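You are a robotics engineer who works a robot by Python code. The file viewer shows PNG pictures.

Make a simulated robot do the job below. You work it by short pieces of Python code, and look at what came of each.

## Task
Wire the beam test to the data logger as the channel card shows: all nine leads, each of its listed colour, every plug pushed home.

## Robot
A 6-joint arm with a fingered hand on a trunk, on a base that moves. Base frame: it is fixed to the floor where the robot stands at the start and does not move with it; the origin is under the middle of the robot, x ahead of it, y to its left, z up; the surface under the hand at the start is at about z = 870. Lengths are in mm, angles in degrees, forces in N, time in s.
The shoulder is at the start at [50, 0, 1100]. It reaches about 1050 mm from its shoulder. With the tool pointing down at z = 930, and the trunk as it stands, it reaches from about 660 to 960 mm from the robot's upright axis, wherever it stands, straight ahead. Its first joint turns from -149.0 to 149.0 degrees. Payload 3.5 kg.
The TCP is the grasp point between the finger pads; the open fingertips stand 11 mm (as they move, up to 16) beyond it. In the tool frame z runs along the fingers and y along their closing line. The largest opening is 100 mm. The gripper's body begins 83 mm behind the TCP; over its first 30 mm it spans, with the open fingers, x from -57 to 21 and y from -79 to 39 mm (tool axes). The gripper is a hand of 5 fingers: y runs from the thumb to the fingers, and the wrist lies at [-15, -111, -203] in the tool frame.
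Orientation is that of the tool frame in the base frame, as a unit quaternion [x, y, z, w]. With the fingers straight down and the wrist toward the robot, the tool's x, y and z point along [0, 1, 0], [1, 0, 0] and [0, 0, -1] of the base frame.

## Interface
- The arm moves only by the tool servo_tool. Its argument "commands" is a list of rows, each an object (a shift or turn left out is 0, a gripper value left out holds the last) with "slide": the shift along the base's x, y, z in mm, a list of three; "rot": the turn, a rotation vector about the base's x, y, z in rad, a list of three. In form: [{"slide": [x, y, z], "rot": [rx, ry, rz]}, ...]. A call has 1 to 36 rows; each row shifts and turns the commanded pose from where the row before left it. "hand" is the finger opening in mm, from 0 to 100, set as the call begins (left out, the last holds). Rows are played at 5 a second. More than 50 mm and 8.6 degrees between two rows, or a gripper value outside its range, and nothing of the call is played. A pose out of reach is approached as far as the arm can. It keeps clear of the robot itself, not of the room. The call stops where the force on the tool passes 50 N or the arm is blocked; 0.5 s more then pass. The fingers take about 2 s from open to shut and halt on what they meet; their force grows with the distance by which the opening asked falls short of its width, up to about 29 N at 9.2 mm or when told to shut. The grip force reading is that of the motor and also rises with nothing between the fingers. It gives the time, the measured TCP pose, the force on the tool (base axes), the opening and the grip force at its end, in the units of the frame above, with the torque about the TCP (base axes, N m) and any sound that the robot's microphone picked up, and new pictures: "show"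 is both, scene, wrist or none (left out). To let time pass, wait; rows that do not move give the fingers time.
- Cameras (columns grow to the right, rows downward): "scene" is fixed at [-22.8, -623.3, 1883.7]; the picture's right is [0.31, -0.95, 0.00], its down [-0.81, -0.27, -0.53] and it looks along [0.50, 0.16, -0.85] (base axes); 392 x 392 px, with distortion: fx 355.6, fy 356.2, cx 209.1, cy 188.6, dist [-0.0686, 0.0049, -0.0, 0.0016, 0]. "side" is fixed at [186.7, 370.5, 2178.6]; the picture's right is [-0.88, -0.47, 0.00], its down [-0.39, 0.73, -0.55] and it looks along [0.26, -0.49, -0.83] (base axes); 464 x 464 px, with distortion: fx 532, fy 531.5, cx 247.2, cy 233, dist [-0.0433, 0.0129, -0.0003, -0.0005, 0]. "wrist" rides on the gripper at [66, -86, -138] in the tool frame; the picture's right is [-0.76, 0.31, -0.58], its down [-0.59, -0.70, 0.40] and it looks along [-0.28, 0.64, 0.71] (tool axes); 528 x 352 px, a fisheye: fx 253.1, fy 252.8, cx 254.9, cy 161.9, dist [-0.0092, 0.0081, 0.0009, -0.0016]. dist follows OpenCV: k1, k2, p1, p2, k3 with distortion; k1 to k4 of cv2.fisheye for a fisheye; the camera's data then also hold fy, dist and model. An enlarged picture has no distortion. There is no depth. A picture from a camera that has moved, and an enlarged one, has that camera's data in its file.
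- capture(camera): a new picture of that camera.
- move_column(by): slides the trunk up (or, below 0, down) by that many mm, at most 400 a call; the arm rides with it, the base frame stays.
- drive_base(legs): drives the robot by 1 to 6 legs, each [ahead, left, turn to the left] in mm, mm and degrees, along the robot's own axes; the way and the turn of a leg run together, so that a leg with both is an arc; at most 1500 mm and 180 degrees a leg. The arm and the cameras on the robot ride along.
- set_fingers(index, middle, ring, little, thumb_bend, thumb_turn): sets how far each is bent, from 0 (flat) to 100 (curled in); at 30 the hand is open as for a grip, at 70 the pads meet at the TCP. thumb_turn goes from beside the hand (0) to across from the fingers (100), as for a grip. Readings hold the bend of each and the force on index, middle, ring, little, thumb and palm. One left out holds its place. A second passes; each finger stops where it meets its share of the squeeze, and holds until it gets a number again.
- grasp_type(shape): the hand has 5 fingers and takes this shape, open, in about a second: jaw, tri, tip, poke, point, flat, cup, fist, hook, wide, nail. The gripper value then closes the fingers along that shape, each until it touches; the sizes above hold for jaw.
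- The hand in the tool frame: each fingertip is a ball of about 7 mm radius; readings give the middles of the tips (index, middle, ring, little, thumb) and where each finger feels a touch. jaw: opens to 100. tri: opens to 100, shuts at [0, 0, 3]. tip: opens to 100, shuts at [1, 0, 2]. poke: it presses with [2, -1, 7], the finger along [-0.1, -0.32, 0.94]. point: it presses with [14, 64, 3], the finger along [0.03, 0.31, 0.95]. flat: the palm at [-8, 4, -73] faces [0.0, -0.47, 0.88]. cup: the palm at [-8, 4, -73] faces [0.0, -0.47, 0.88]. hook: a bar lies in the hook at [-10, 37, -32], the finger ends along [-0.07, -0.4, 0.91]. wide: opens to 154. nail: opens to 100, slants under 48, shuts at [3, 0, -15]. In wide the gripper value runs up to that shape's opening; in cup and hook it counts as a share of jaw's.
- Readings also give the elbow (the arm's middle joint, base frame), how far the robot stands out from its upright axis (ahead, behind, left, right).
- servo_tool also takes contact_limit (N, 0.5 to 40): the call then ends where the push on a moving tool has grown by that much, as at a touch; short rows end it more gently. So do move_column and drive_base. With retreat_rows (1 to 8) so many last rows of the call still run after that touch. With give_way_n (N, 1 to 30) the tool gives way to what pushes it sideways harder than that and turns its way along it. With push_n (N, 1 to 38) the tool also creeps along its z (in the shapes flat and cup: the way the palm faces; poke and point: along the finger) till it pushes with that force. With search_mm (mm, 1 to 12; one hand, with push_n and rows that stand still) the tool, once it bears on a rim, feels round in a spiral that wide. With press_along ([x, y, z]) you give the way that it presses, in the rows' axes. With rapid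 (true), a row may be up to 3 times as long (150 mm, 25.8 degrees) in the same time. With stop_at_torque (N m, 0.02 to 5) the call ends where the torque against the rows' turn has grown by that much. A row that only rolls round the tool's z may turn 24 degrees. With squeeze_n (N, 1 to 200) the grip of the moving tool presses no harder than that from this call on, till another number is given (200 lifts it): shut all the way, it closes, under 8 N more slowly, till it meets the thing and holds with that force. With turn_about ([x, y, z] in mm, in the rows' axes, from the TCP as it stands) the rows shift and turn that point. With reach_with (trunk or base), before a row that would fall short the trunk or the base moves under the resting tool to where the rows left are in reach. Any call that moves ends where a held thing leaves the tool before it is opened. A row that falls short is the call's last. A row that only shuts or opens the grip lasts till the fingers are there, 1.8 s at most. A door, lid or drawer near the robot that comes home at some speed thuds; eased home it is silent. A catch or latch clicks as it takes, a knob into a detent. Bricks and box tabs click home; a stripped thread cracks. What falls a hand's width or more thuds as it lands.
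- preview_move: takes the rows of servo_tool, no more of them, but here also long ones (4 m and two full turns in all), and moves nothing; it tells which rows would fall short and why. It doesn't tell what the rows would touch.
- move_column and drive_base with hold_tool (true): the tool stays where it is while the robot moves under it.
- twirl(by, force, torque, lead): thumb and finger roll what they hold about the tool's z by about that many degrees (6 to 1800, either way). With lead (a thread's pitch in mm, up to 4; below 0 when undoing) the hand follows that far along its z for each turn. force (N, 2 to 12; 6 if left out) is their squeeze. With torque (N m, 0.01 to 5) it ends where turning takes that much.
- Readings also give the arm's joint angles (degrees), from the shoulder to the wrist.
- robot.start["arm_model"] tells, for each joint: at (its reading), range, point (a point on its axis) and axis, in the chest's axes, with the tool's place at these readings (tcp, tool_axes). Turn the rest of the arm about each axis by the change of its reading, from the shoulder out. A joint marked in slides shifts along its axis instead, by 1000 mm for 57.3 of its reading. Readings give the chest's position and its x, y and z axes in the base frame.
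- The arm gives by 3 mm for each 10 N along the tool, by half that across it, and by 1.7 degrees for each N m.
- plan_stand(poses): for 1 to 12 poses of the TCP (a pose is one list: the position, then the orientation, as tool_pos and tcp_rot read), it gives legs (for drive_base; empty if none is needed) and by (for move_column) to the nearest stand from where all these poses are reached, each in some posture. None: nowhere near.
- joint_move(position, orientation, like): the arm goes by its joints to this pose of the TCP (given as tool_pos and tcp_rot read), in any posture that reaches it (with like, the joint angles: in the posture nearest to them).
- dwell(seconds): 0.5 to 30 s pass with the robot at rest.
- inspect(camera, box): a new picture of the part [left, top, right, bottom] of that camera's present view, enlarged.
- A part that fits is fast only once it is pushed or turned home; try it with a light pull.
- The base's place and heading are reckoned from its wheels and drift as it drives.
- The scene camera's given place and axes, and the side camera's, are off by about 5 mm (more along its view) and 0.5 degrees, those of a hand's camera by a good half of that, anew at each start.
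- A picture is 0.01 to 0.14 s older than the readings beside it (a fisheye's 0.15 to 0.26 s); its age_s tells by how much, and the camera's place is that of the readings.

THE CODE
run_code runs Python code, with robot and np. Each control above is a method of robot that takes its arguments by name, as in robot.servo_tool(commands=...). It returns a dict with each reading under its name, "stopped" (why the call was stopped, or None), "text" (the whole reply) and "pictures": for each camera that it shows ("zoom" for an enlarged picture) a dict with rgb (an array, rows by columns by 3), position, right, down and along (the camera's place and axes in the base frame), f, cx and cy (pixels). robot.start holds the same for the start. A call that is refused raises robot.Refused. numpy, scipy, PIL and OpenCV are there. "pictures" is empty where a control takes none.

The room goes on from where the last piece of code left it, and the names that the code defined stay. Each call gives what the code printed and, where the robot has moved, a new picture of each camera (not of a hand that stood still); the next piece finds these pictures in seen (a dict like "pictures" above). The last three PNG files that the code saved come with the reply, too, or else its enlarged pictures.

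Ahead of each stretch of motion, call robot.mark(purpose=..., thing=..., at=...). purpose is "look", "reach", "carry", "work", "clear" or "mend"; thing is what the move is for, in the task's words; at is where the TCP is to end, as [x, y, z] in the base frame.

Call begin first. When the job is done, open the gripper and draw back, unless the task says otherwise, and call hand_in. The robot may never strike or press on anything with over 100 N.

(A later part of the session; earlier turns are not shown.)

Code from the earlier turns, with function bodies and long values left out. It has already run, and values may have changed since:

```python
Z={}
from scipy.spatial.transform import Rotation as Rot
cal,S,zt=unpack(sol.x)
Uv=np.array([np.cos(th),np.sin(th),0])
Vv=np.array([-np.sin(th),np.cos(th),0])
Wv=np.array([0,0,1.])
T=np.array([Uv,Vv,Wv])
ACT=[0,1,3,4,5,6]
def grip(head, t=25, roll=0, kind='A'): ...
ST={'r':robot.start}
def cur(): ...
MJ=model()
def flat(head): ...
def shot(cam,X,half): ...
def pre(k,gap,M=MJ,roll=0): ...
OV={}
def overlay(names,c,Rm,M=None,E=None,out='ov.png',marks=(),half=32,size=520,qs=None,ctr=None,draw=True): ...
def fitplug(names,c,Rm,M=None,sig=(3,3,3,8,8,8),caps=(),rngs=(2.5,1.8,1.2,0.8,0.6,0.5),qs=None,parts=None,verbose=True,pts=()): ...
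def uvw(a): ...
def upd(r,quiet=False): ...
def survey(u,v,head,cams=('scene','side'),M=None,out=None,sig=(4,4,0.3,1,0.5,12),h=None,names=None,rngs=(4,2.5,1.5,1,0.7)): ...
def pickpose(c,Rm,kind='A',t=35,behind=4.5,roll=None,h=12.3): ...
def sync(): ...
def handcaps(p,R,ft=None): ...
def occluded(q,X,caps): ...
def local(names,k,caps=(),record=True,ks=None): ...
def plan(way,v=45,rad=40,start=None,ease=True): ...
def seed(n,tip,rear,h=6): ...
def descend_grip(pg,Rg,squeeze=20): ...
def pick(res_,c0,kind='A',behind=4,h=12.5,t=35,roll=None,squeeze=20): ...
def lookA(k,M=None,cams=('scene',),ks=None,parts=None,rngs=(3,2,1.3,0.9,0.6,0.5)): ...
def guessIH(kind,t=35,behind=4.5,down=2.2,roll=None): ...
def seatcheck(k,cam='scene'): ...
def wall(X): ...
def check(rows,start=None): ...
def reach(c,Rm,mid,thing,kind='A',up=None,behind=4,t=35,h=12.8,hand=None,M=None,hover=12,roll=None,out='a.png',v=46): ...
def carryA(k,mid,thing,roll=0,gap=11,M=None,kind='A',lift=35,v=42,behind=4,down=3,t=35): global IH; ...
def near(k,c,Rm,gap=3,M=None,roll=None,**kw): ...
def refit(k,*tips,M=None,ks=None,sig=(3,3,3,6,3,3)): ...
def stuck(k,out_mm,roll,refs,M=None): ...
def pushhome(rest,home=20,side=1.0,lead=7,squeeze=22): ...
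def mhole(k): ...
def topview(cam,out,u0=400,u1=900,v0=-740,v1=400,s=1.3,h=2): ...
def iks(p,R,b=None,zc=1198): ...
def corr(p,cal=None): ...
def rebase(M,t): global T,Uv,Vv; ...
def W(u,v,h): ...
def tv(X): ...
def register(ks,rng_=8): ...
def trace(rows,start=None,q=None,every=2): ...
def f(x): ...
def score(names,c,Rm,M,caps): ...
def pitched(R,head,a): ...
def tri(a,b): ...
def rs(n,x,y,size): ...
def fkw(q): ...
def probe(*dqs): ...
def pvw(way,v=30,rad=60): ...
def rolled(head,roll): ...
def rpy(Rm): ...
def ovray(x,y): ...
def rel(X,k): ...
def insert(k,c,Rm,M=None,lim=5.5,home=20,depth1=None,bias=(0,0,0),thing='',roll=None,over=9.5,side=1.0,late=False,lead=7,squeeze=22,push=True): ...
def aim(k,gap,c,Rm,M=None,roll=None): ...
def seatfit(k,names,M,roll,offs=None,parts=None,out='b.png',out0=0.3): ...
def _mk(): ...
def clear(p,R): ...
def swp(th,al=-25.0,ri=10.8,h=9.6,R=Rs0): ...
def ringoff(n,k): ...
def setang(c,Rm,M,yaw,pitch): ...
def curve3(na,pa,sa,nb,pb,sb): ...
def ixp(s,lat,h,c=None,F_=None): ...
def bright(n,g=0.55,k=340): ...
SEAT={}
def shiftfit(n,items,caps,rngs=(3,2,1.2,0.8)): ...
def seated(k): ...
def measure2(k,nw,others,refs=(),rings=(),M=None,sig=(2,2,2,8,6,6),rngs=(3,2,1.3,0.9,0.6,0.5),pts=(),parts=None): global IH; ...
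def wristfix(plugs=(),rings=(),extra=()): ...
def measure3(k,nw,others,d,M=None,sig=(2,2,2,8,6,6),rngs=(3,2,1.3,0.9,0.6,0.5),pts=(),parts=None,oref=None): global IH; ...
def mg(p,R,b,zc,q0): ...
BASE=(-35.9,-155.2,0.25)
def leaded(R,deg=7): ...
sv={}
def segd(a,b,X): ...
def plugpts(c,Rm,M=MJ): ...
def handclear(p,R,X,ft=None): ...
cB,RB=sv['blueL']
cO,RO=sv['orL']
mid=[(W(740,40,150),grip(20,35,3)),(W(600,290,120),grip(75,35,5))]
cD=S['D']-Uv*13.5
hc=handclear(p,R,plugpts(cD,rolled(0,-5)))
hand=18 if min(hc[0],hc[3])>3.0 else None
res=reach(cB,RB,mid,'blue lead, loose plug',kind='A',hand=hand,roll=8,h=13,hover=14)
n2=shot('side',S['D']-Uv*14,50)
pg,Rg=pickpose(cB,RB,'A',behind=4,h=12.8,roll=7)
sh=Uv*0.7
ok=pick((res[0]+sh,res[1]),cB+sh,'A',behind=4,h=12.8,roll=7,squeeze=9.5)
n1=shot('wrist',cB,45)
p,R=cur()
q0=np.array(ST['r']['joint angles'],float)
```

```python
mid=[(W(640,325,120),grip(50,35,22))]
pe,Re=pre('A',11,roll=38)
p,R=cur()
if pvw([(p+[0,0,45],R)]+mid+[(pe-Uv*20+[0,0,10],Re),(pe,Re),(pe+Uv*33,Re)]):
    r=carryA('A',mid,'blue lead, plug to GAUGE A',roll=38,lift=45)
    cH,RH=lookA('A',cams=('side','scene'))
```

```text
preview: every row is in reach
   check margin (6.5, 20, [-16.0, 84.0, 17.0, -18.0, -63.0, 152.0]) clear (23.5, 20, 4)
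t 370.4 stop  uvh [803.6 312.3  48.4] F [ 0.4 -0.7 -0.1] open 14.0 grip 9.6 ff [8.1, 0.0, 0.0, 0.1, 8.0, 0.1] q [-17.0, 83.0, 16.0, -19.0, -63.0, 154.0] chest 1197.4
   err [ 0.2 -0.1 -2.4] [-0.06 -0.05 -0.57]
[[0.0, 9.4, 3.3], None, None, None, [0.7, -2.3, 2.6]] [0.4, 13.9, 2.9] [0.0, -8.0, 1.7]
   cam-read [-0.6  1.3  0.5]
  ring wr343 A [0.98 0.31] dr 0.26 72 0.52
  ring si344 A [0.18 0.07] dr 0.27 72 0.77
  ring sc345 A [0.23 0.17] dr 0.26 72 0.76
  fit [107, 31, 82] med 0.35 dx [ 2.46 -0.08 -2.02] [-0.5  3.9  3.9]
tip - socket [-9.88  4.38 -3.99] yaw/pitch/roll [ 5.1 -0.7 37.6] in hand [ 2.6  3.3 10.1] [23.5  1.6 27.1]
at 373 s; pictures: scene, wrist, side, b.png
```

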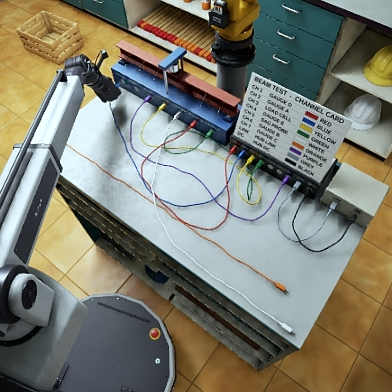

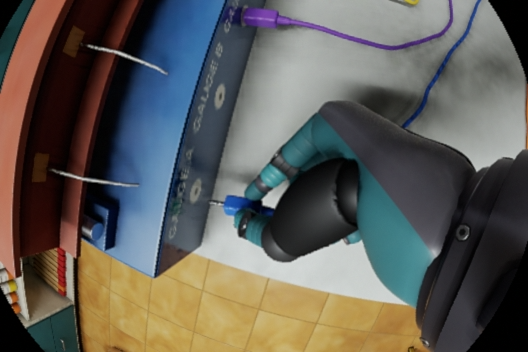

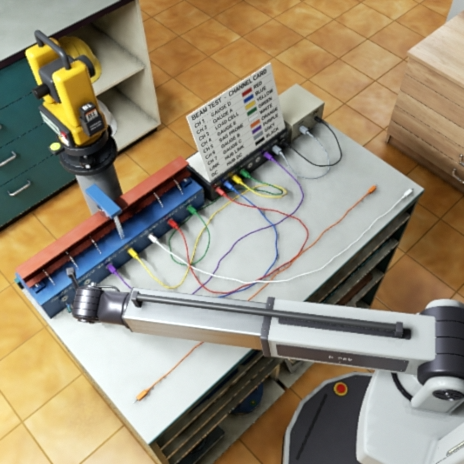

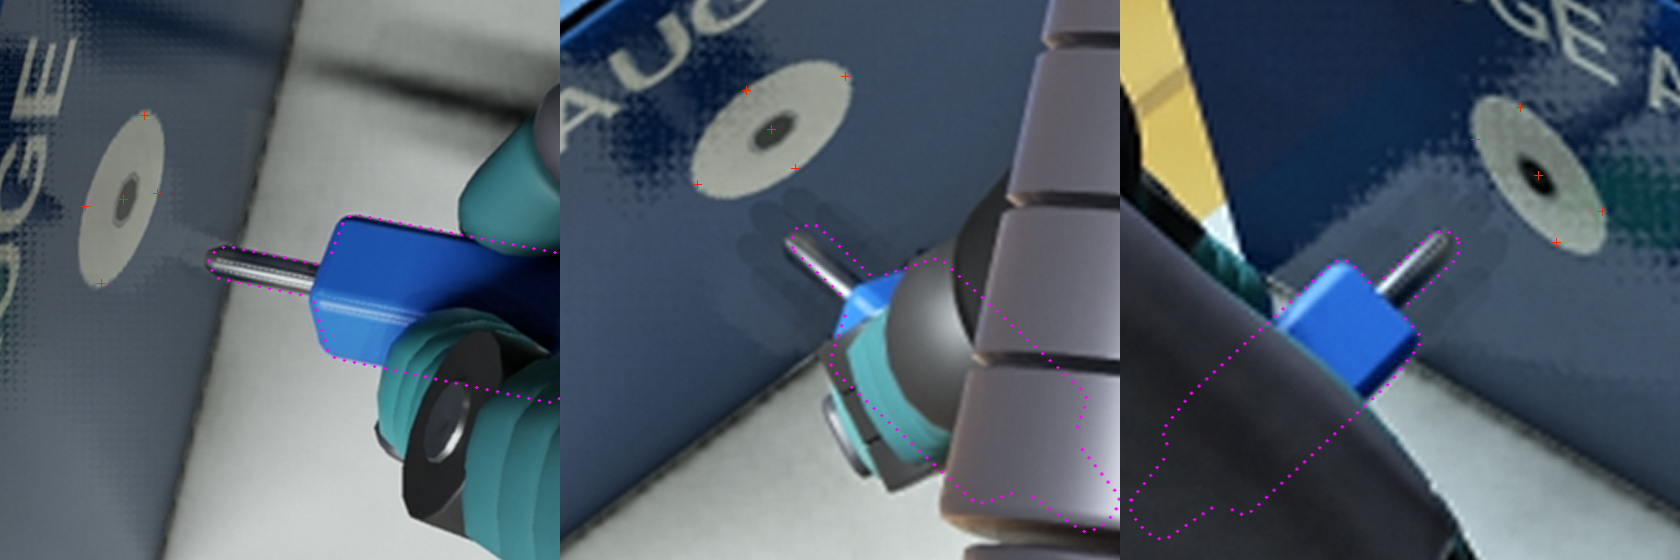

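```python
ns=ST['ns']
dW=wristfix(['C'],['A','B'])
n1=bright(ns[0],0.75,280); n2=bright(shot('side',S['A']-Uv*12,40),0.8,280); n3=bright(shot('scene',S['A']-Uv*12,50),0.8,280)
cH,RH=measure3('A',n1,[n2,n3],dW)
overlay(OV['names'][1:],cH,RH,MJ,out='c.png',qs={n:OV[n][1] for n in OV['names']},marks=[S['A']],ctr=cH+RH[:,0]*27,half=18,size=800)
```

```text
shift wr346b [ 0.6  -0.46] 160 0.82
  ring A [1.04 0.3 ] 72
  ring B [ 0.81 -0.11] 72
  wrist offset [ 0.99  0.14 -0.5 ] res [ 0.31  0.12 -0.31 -0.14 -0.01  0.02]
  ring si349b A [0.25 0.14] dr 0.26 72 0.7
  ring sc350b A [0.17 0.09] dr 0.28 72 0.81
  fit [117, 31, 78] med 0.29 dx [-0.69  0.16  0.11] [-1.6 -0.3  0.1]
tip - socket [-9.58  4.47 -4.17] yaw/pitch/roll [ 5.  -0.4 36. ] in hand [2.1 3.2 9.6]
at 373 s; pictures: b.png, c.png
```

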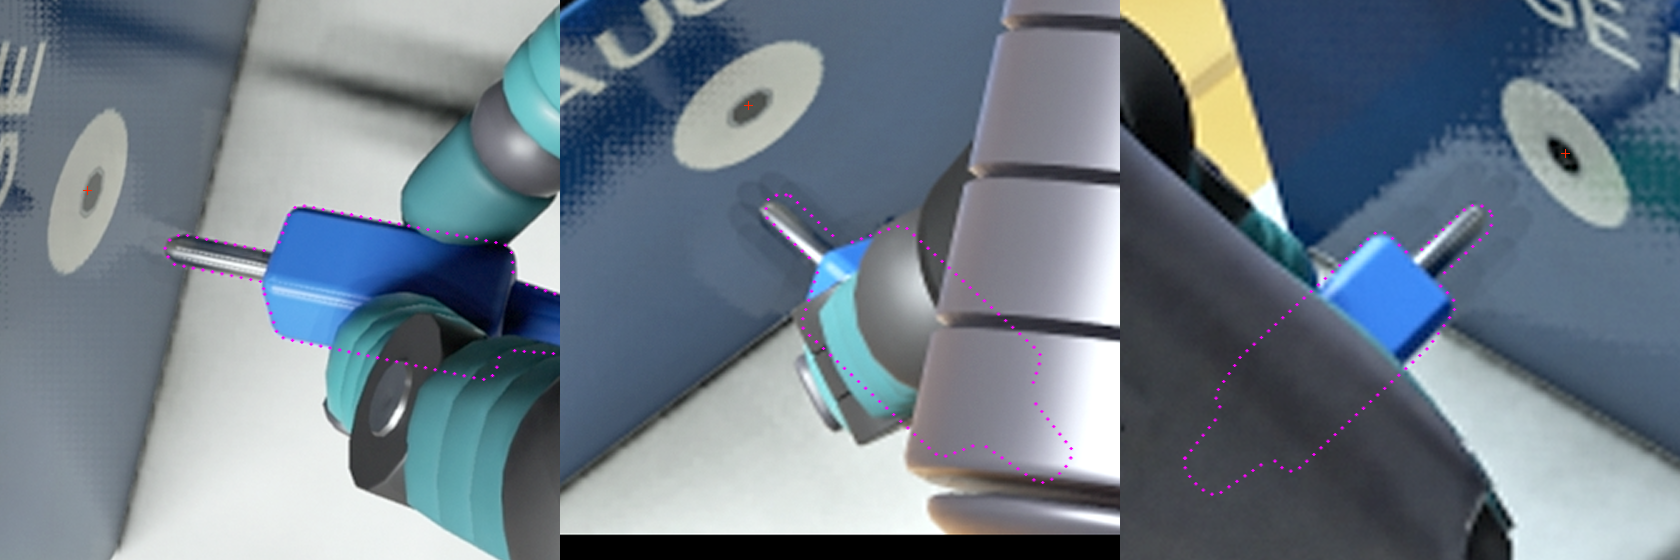

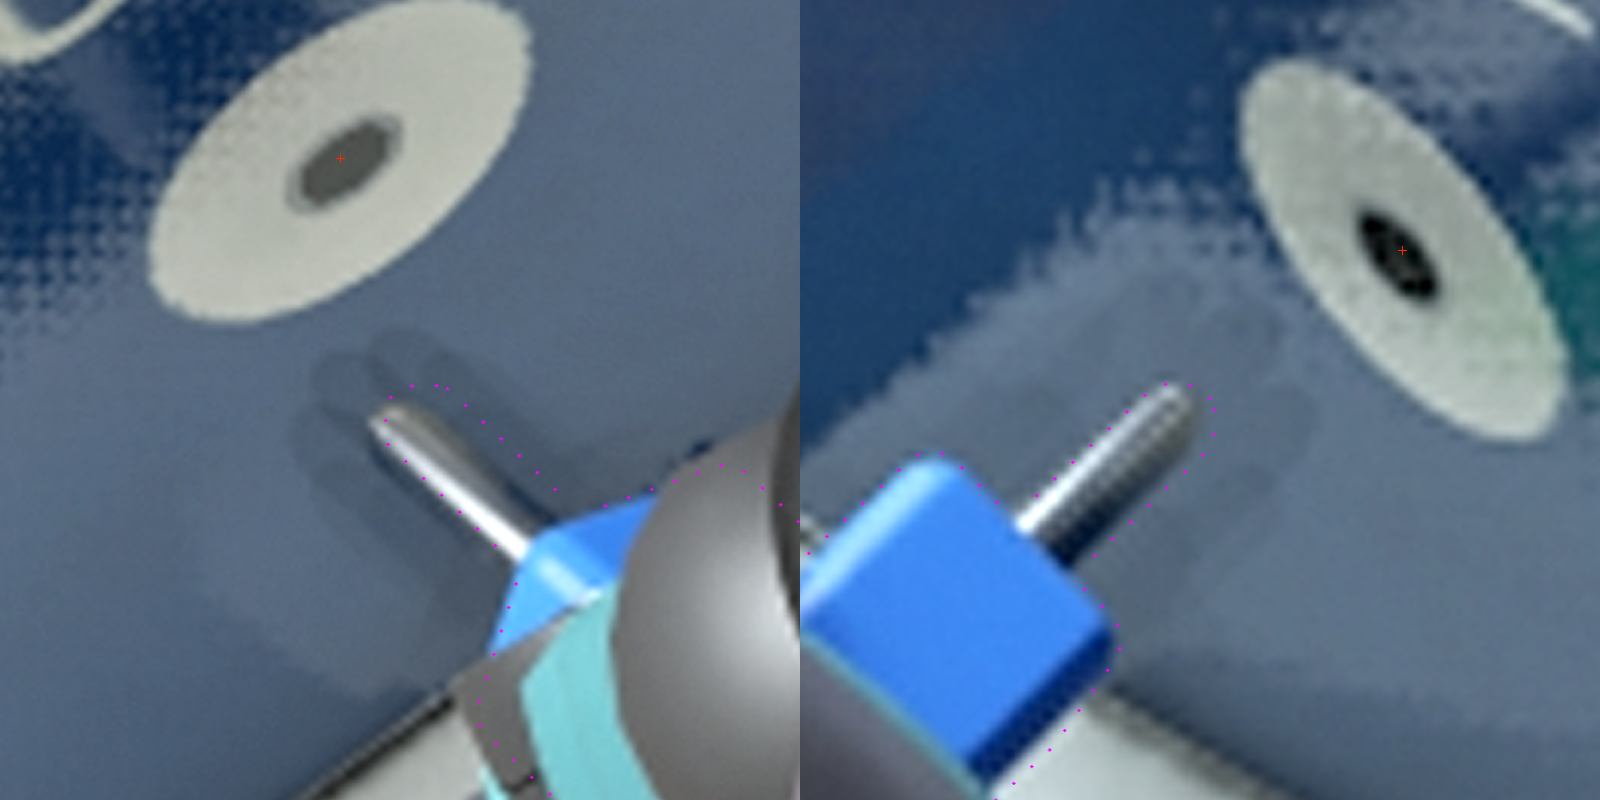

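```python
ra=ovray(387,416); rb=ovray(1184,397)
X=tri(ra,rb); print(rel(X,'A'))
for o,d in (ra,rb): print((T@d).round(2), (T@((X-o)-((X-o)@d)*d)).round(2))
q=corr(Z[n1]); d=X-q['position']; print((T@d/np.linalg.norm(d)).round(2))
print(rel(cH+RH[:,0]*27,'A'))
```

```text
[-9.77  5.33 -4.32]
[ 0.52 -0.06 -0.85] [-0.  0. -0.]
[ 0.45  0.62 -0.65] [ 0. -0.  0.]
[ 0.31  0.2  -0.93]
[-9.58  4.47 -4.17]
at 373 s; pictures: none, as the robot has not moved
```

```python
n1=bright(shot('wrist',S['A']-Uv*22,40),0.75,280)
cH,RH=measure3('A',n1,[n2,n3],dW,rngs=(1.5,1.1,0.8,0.6,0.5))
overlay(OV['names'],cH,RH,MJ,out='c.png',qs={n:OV[n][1] for n in OV['names']},marks=[S['A'],X],ctr=cH+RH[:,0]*27,half=16,size=640)
```

```text
ring si349b A [0.25 0.14] dr 0.26 72 0.7
  ring sc350b A [0.17 0.09] dr 0.28 72 0.81
  fit [115, 40, 79] med 0.3 dx [-0.09 -0.19 -0.39] [-0.3  1.6  1.6]
tip - socket [-9.8   5.58 -4.74] yaw/pitch/roll [ 7.3 -0.7 35.7] in hand [1.8 3.4 9.8]
at 373 s; pictures: b.png, c.png
```

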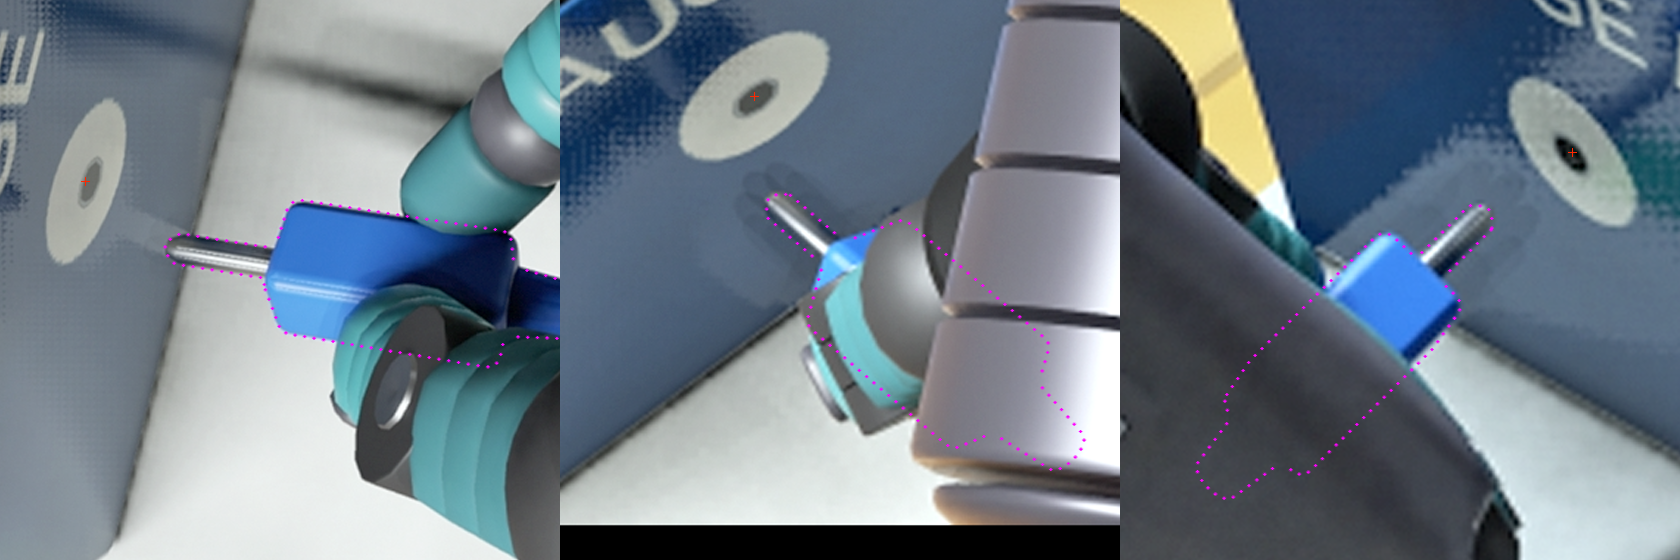

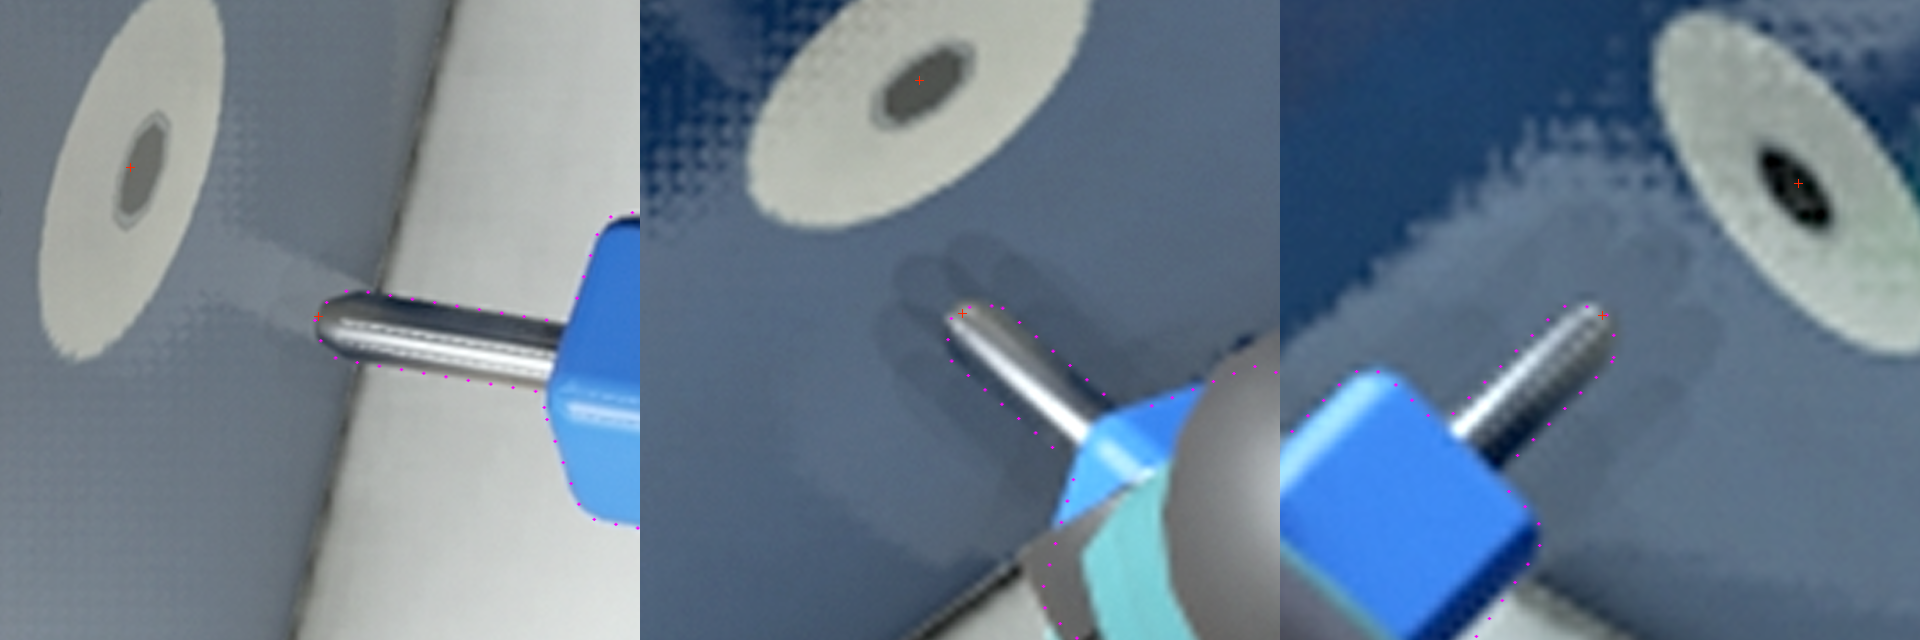

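```python
q0=np.array(ST['r']['joint angles'],float)
for ro in (36,42,46):
  for yaw in (0,2):
    pa,Ra=aim('A',5,cH,RH,MJ,roll=(yaw,0,ro))
    a=np.cross(Uv,Ra[:,1]); a/=np.linalg.norm(a); Rh=Rot.from_rotvec(a*np.radians(6)).as_matrix()@Ra
    print(ro,yaw,np.round(mg(pa,Ra,BASE,1197.4,q0)[0],1),np.round(mg(pa+Uv*28,Rh,BASE,1197.4,q0)[0],1),mg(pa+Uv*28,Rh,BASE,1197.4,q0)[1][ACT].round(),min(clear(pa+Uv*20,Rh)))
```

```text
36 0 9.2 1.6 [-17.  85.  19. -20. -70. 164.] 36
36 2 9.9 2.2 [-17.  85.  18. -19. -69. 162.] 35
42 0 9.9 4.0 [-16.  85.  18. -15. -66. 163.] 36
42 2 12.1 4.5 [-15.  84.  18. -14. -66. 161.] 35
46 0 10.5 5.5 [-15.  84.  17. -11. -64. 163.] 36
46 2 13.3 6.0 [-14.  84.  17. -10. -63. 160.] 35
at 373 s; pictures: none, as the robot has not moved
```

```python
robot.mark(purpose='carry',thing='blue lead, plug to GAUGE A',at=aim('A',4.5,cH,RH,MJ,roll=(0.5,0,41))[0].tolist())
near('A',cH,RH,gap=4.5,M=MJ,roll=(0.5,0,41),contact_limit=4)
```

```text
t 374.4 stop  uvh [806.1 310.7  53. ] F [-0.2  0.9  0.7] open 13.1 grip 9.3 ff [8.7, 0.0, 0.0, 0.1, 8.7, 0.0] q [-17.0, 84.0, 16.0, -18.0, -62.0, 161.0] chest 1197.4
   err [-1.7 -0.7 -0.1] [-0.19  0.1  -0.02]
[0.4, 13.9, 2.9] [0.0, -8.0, 1.7]
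   cam-read [1.1 1.2 3. ]
at 375 s; pictures: scene, wrist, side
```

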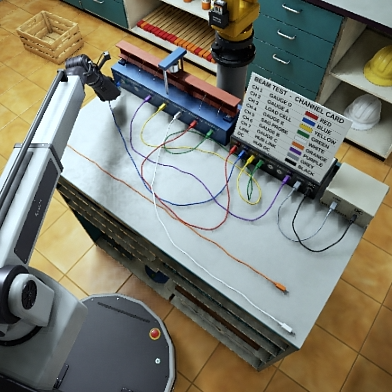

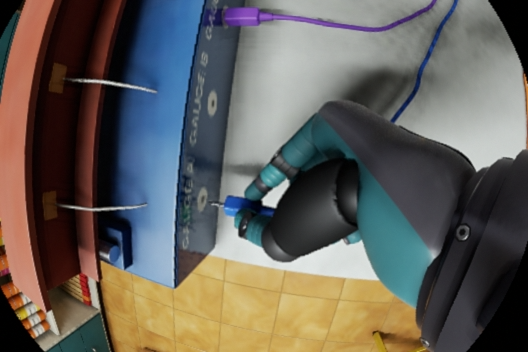

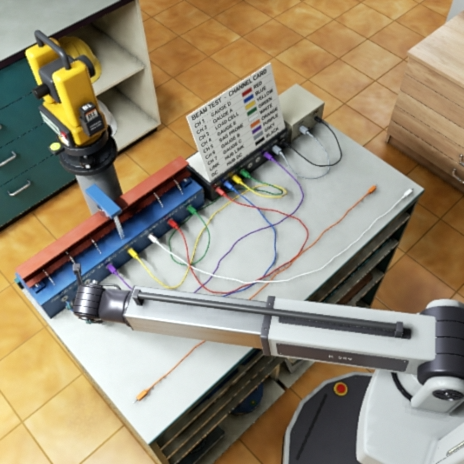

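```python
sync()
dW=wristfix(['C'],['A','B'])
n1=bright(shot('wrist',S['A']-Uv*20,40),0.75,280); n2=bright(shot('side',S['A']-Uv*12,40),0.8,280); n3=bright(shot('scene',S['A']-Uv*12,50),0.8,280)
cH,RH=measure3('A',n1,[n2,n3],dW,rngs=(2,1.5,1.1,0.8,0.6,0.5))
```

```text
cam-read [1.1 1.2 3. ]
  shift wr352b [-0.01 -1.35] 160 0.52
  ring A [0.03 0.67] 72
  ring B [-0.09 -0.32] 72
  wrist offset [ 0.76 -0.02 -2.2 ] res [ 0.2   0.09 -0.21 -0.1   0.01  0.  ]
  ring si356b A [0.24 0.13] dr 0.26 70 0.66
  ring sc357b A [0.17 0.11] dr 0.28 72 0.7
  fit [117, 48, 82] med 0.26 dx [-0.59  0.33 -0.08] [-0.3  3.5  1.3]
tip - socket [-5.98  2.26  0.53] yaw/pitch/roll [ 3.9 -1.8 40.7] in hand [1.3 3.1 9.5]
at 385 s; pictures: b.png
```

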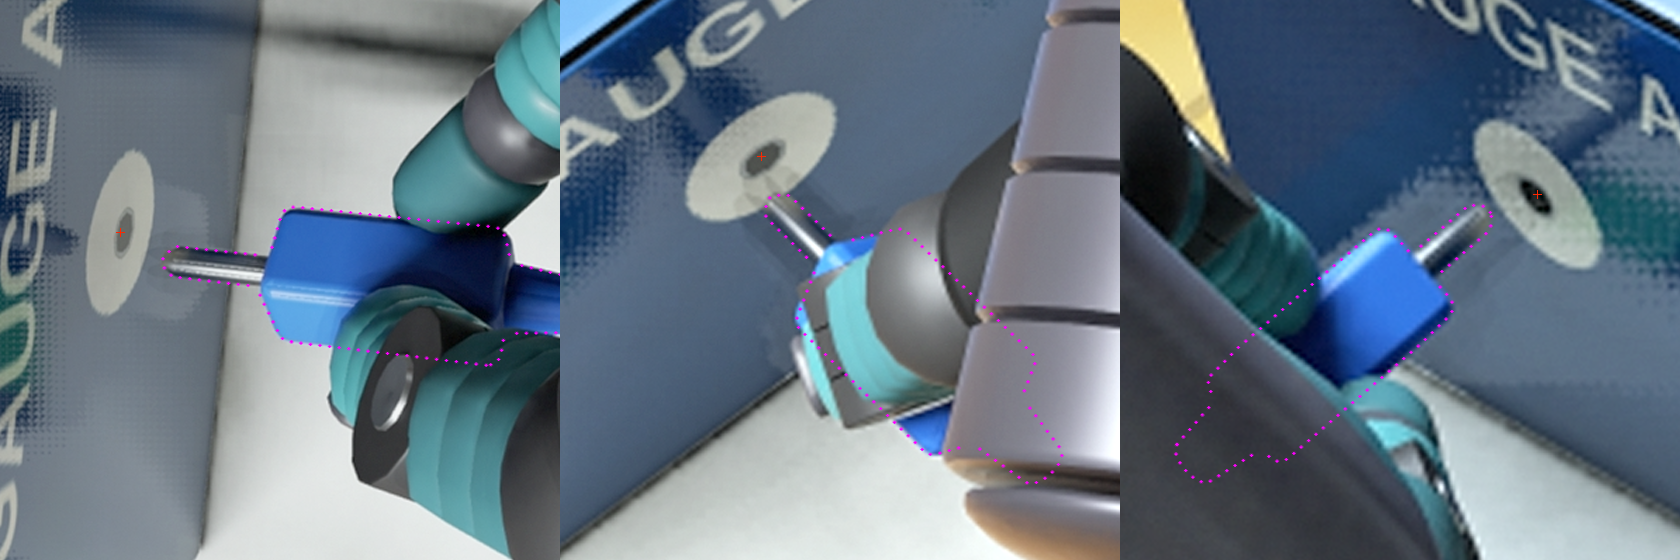

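```python
old=cH+RH[:,0]*27
n3=bright(shot('scene',S['A']-Uv*12,50),0.8,280); n1=bright(shot('wrist',S['A']-Uv*20,40),0.75,280)
cH,RH=measure3('A',n1,[n3],dW,rngs=(1.5,1.0,0.7,0.5))
new=cH+RH[:,0]*27; dd=T@(new-old); print('creep',dd.round(2))
if np.linalg.norm(dd)<2.5:
    b=-np.r_[0,dd[1:]]*0.5; b=np.clip(b,-0.4,0.4)
    r=insert('A',cH,RH,side=2.0,over=10.5,lim=6,lead=5,roll=(2,-0.5,43),bias=b,thing='blue lead, plug into GAUGE A')
```

```text
ring sc358b A [0.16 0.09] dr 0.29 72 0.62
  fit [112, 80] med 0.28 dx [ 0.02 -0.06 -0.47] [-0.   0.3  0.3]
tip - socket [-6.01  2.7   0.11] yaw/pitch/roll [ 4.3 -1.9 40.7] in hand [1.  3.2 9.9]
creep [-0.02  0.45 -0.42]
t 392.4 stop  uvh [817.9 308.7  53.2] F [-4.6 -1.3  0.6] open 13.1 grip 9.9 ff [9.2, 0.0, 0.0, 0.0, 8.5, 0.0] q [-16.0, 83.0, 16.0, -17.0, -59.0, 164.0] chest 1198.3
[0.4, 13.9, 2.9] [-2.4, -7.4, 2.1]
t 394.2 stop  uvh [829.8 308.6  55.2] F [-19.9  -4.5   0.2] open 6.5 grip 22.0 ff [23.3, 0.0, 0.0, 0.0, 21.7, 0.0] q [-16.0, 84.0, 17.0, -15.0, -64.0, 165.0] chest 1196.8
[0.4, 13.9, 2.9] [-9.9, -4.3, -0.3] [0.03, 0.19, -0.07]
at 394 s; pictures: scene, wrist, side, b.png
```

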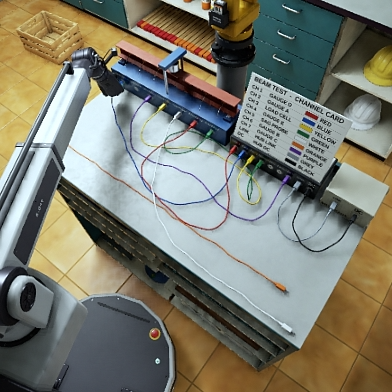

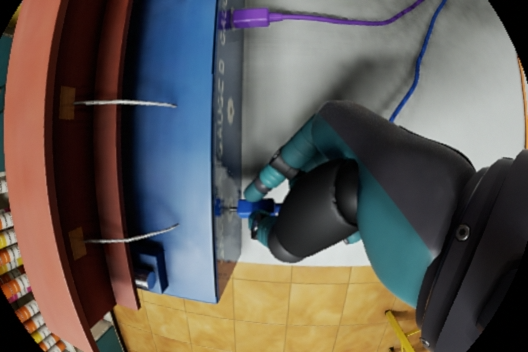

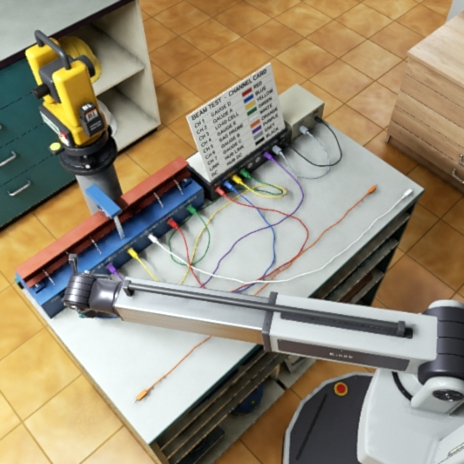

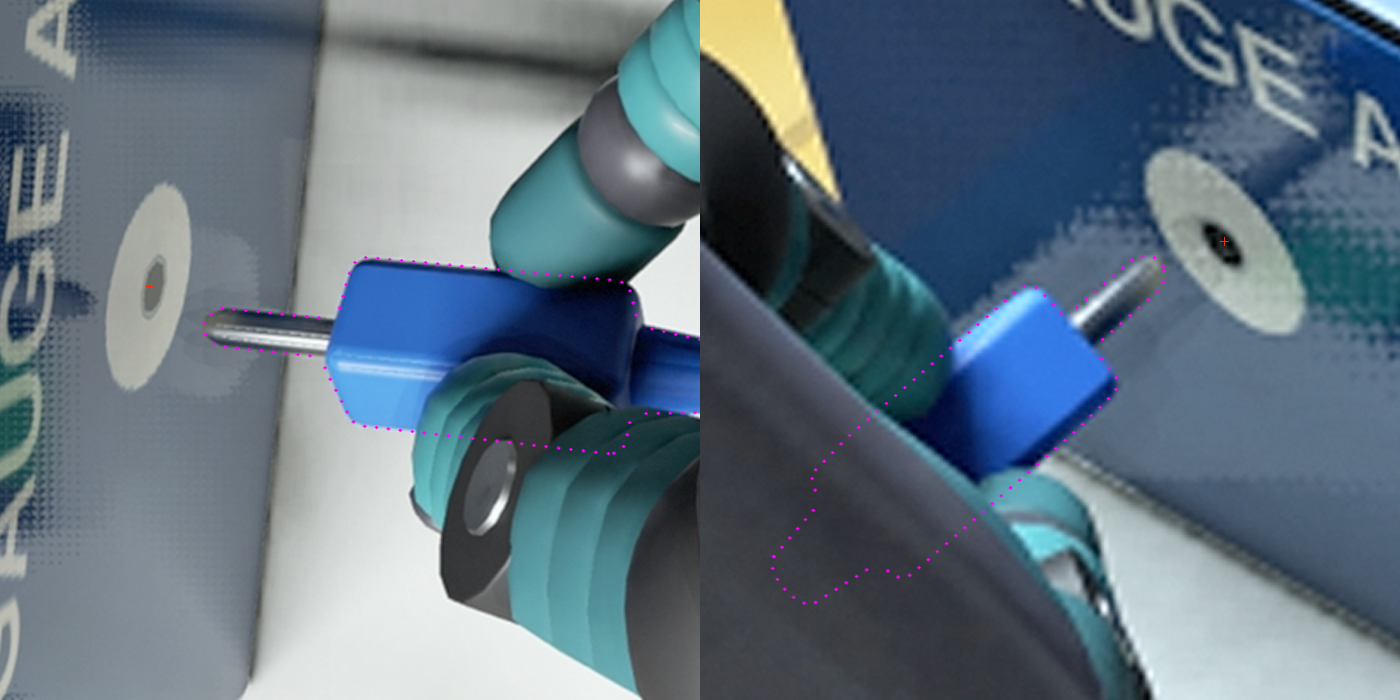

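```python
sync()
n1=bright(shot('wrist',S['A']-Uv*14,32),0.75,280); n2=bright(shot('side',S['A']-Uv*12,40),0.8,280); n3=bright(shot('scene',S['A']-Uv*12,50),0.8,280)
overlay([n1,n2,n3],S['A']-Uv*27,rolled(0,43),MJ,out='c.png',marks=[S['A']],ctr=S['A']-Uv*14,half=30,size=640,draw=False)
print(ST['r']['text'])
```

```text
cam-read [ 0.4 -0.7  2.5]
time_s: 394.2
tool_pos: [883.6, 37.8, 925.2]
tcp_rot: [0.811, -0.362, 0.342, -0.308]
force: [-20.3, 1.8, 0.2]
moment: [0.03, 0.19, -0.07]
opening: 6.5
gripper_force: 22.0
shape: tip
bend: [64.0, 100.0, 100.0, 100.0, 70.0, 100.0]
finger forces: [23.3, 0.0, 0.0, 0.0, 21.7, 0.0]
fingertips: [[0.4, 13.9, 2.9], [-7.6, -14.9, -48.4], [-22.6, -18.9, -55.8], [-31.8, -16.6, -62.1], [-9.9, -4.3, -0.3]]
touch: [[-0.1, 8.9, 3.8], -, -, -, [-7.5, 0.5, -0.7]]
joint angles: [-15.6, 84.2, 0.0, 17.3, -14.9, -64.5, 165.1]
elbow: [666.8, 30.0, 1131.8]
joints allow a turn about the tool's z of: [20.0, -130.0]
trunk travel left (down, up): [-693.0, 17.0]
robot x, y, heading: [-38.4, -159.2, 0.2]
stands out: [929.0, 321.0, 310.0, 310.0]
chest position: [-38.5, -155.9, 1196.8]
chest axes: [[1.0, 0.0051, 0.0022], [-0.0051, 1.0, -0.0013], [-0.0022, 0.0013, 1.0]]
at 394 s; pictures: c.png
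```

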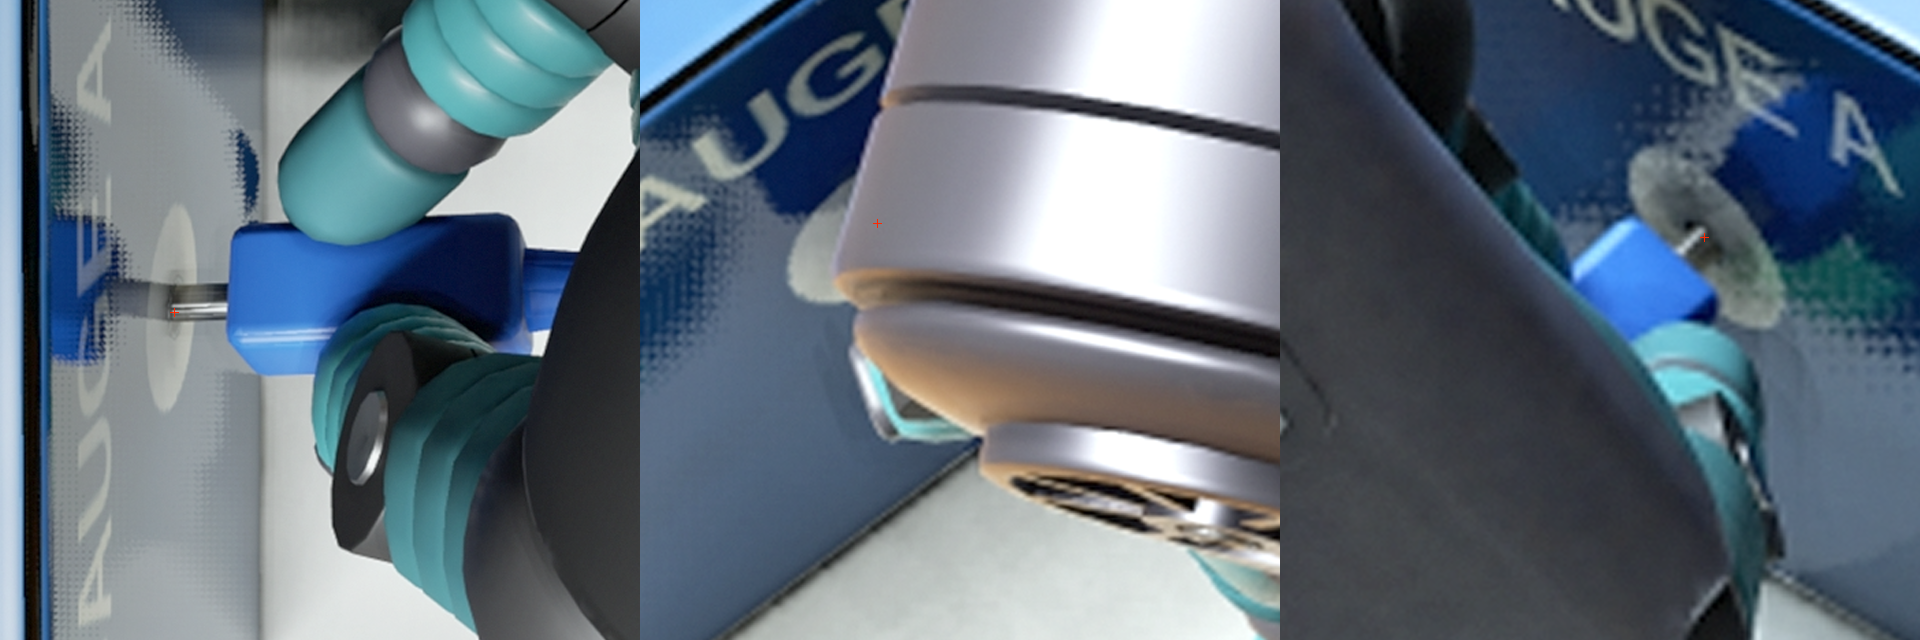

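```python
p,R=cur(); caps=handcaps(p,R)
qs=local([n3],'A',record=False); 
nB=shot('wrist',S['B'],25); oB=ringoff(nB,'B'); oA=ringoff(n1,'A'); print(oA,oB)
q=corr(Z[n1]); sc=q['f']/((S['A']-q['position'])@q['along']); q['cx']+=oA[0]*sc; q['cy']+=oA[1]*sc; qs[n1]=q
c2,R2,_=fitplug([n1,n3],S['A']-Uv*18.5,rolled(0,43),M=MJ,sig=(2.5,1.5,1.5,8,4,4),caps=caps,qs=qs,rngs=(2,1.5,1.0,0.7,0.5))
print(rel(c2,'A'),rpy(R2),'at face',rel(c2+R2[:,0]*18.5,'A'))
ft=np.array(ST['r']['fingertips'])
for i in (0,4): print(R2.T@(p+R@ft[i]-c2))
overlay([n1,n3],c2,R2,MJ,out='b.png',qs=qs,marks=[S['A']],ctr=S['A']-Uv*14,half=28,size=800)
```

```text
ring sc362b A [0.22 0.12] dr 0.35 58 0.68
(np.float64(-0.17902151218997603), np.float64(-0.4817112894207719)) (np.float64(-0.22347566056219392), np.float64(-1.1922416868118766))
  fit [103, 54] med 0.27 dx [-0.98 -1.53  1.57] [-10.8   4.3   3.7]
[-19.48  -2.19   0.11] [ 5.5 -1.1 32.2] at face [-1.07 -0.41 -0.26]
[ 0.4  -9.4   6.31]
[-4.39 11.18  7.42]
at 394 s; pictures: b.png
```

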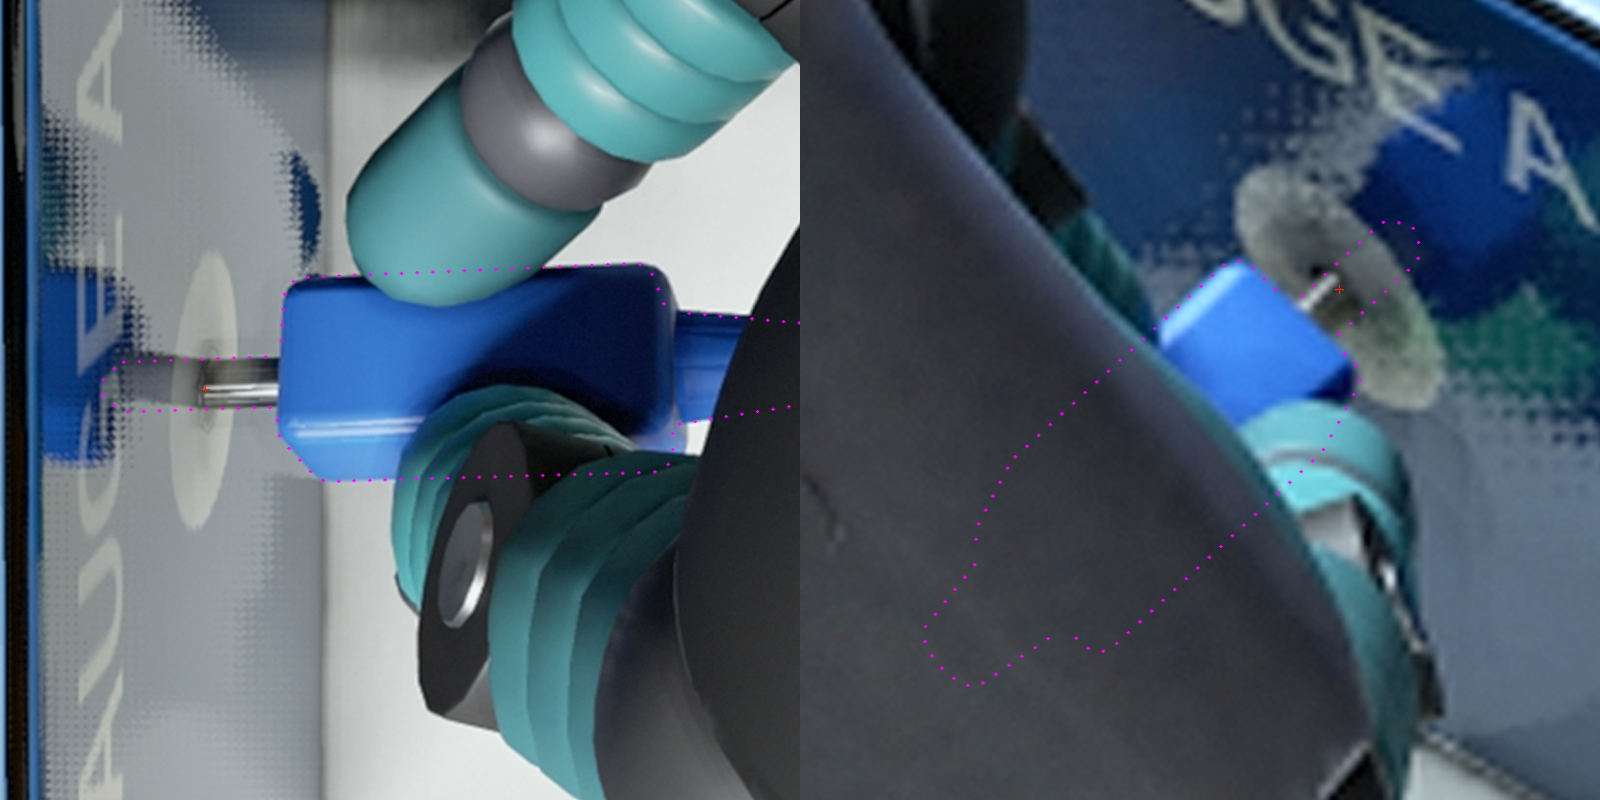

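```python
p,R=cur(); robot.mark(purpose='work',thing='blue lead, plug into GAUGE A',at=(p+Uv*6+Vv*3).tolist())
rows=[{'slide':uvw([0,1.6,-0.3])},{'slide':uvw([0.5,1.6,-0.3])},{'slide':uvw([1.5,0,0])},{'slide':uvw([1.5,0,0])}]
r=upd(robot.servo_tool(commands=rows,contact_limit=9)); print(r['fingertips'][0],r['fingertips'][4],r['moment'],r.get('sound'))
sync()
n1=bright(shot('wrist',S['A']-Uv*14,32),0.75,280); n3=bright(shot('scene',S['A']-Uv*12,50),0.8,280)
overlay([n1,n3],S['A']-Uv*27,rolled(0,43),MJ,out='c.png',marks=[S['A']],ctr=S['A']-Uv*14,half=30,size=700,draw=False)
```

```text
t 395.2 stop  uvh [834.6 310.7  54.5] F [-17.6  -6.7   0.3] open 6.4 grip 21.9 ff [25.5, 0.0, 0.0, 0.0, 20.9, 0.0] q [-16.0, 84.0, 18.0, -15.0, -64.0, 165.0] chest 1196.8
  >> heard: snap
[2.3, 13.9, 2.9] [-9.9, -4.3, -0.3] [0.01, 0.17, -0.15] None
   cam-read [ 0.3 -0.8  1.1]
at 395 s; pictures: scene, wrist, side, c.png
```

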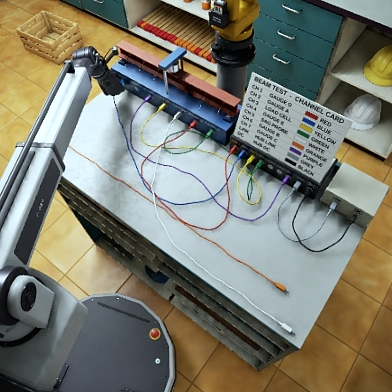

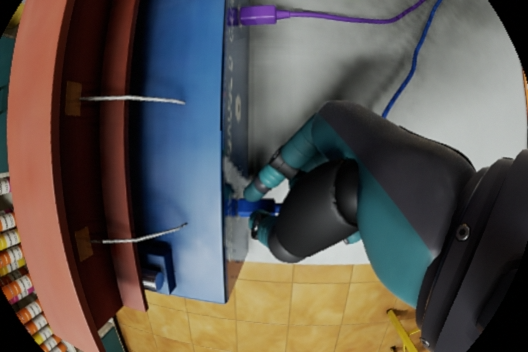

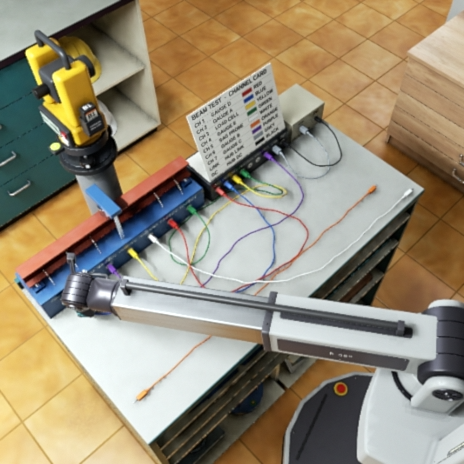

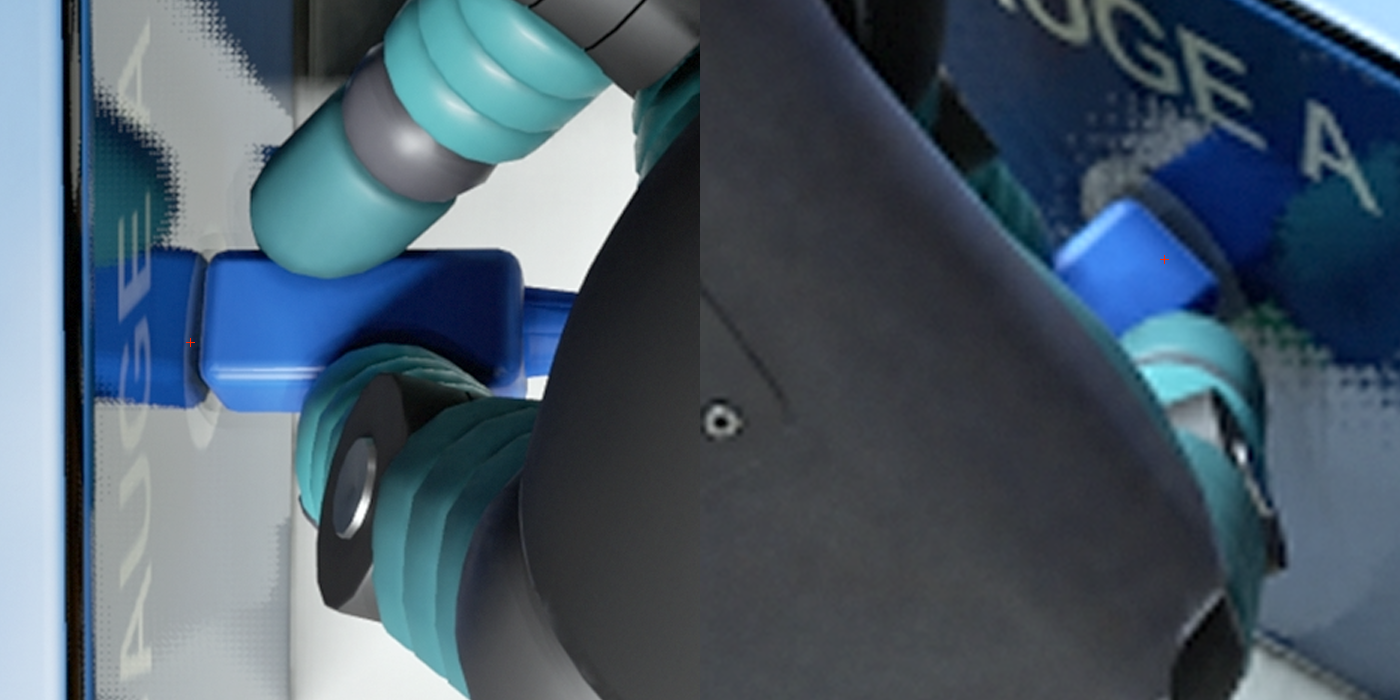

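```python
p,R=cur(); robot.mark(purpose='clear',thing='blue lead, seated plug',at=(p+[0,0,40]).tolist())
r=upd(robot.servo_tool(commands=[{'slide':uvw([-6,-1.5,0])},{'slide':[0,0,0]},{'slide':[0,0,0]}],hand=22)); SEAT['A']=(MJ,33); sync()
sv['orL']=survey(516,322,91); sv['orR']=survey(528,-594,-90); sv['whR']=survey(441,-664,-90)
qB=np.array([30,76,0,4,0,-30,0.]) 
for v_ in (-594,-560,-530,-500,-470):
    pg,Rg=pickpose(W(530,v_,6),flat(-90),'B',behind=4,h=12.5)
    out=[]
    for zc in (1198,1215,1100):
        out.append([iks(pg+[0,0,dz],Rg) for dz in (0,)] if False else None)
    print(v_,iks(pg,Rg),iks(pg+[0,0,40],Rg))
```

```text
t 396.4 stop  uvh [835.3 311.3  54.1] F [-1.7 -0.  -1.7] open 22.2 grip 0.1 ff [0.0, 0.0, 0.0, 0.0, 1.4, 0.0] q [-16.0, 84.0, 18.0, -15.0, -64.0, 165.0] chest 1197.8
   cam-read [0.2 0.9 1. ]
  fit [0, 208] med 0.23 dx [-0.13  0.2  -0.01] [-2.8 -0.1 -0.4]
plug [515.8 321.9   6. ] [90.6  0.1 -2.8]
  fit [205, 161] med 0.19 dx [-0.22  0.11 -0.29] [ 2.5 -0.2  0.8]
plug [ 528.1 -593.8    5.7] [-89.2   0.2   2.5]
  fit [202, 158] med 0.3 dx [-0.3   0.41 -0.17] [ 1.8 -0.1 -0.9]
plug [ 441.4 -663.7    5.8] [-90.9   0.1   1.8]
-594 [([61.0, 75.0, 2.0, 6.0, -28.0, -60.0], 7.7)] [([61.0, 79.0, 2.0, 6.0, -33.0, -60.0], 5.9)]
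-560 [([58.0, 74.0, 1.0, 2.0, -27.0, -54.0], 3.3)] [([58.0, 79.0, 0.0, 2.0, -32.0, -54.0], 1.5)]
-530 [([55.0, 74.0, -0.0, -3.0, -27.0, -48.0], -0.3)] [([55.0, 78.0, -1.0, -2.0, -32.0, -49.0], -2.2)]
-500 [([52.0, 73.0, -1.0, -8.0, -26.0, -42.0], -3.6)] [([52.0, 78.0, -2.0, -7.0, -31.0, -43.0], -5.6)]
-470 [([49.0, 72.0, -2.0, -13.0, -26.0, -34.0], -6.7)] [([49.0, 77.0, -3.0, -11.0, -31.0, -37.0], -8.8)]
at 397 s; pictures: scene, wrist, side, 1386_zoom.png, 1388_zoom.png, 1390_zoom.png
```

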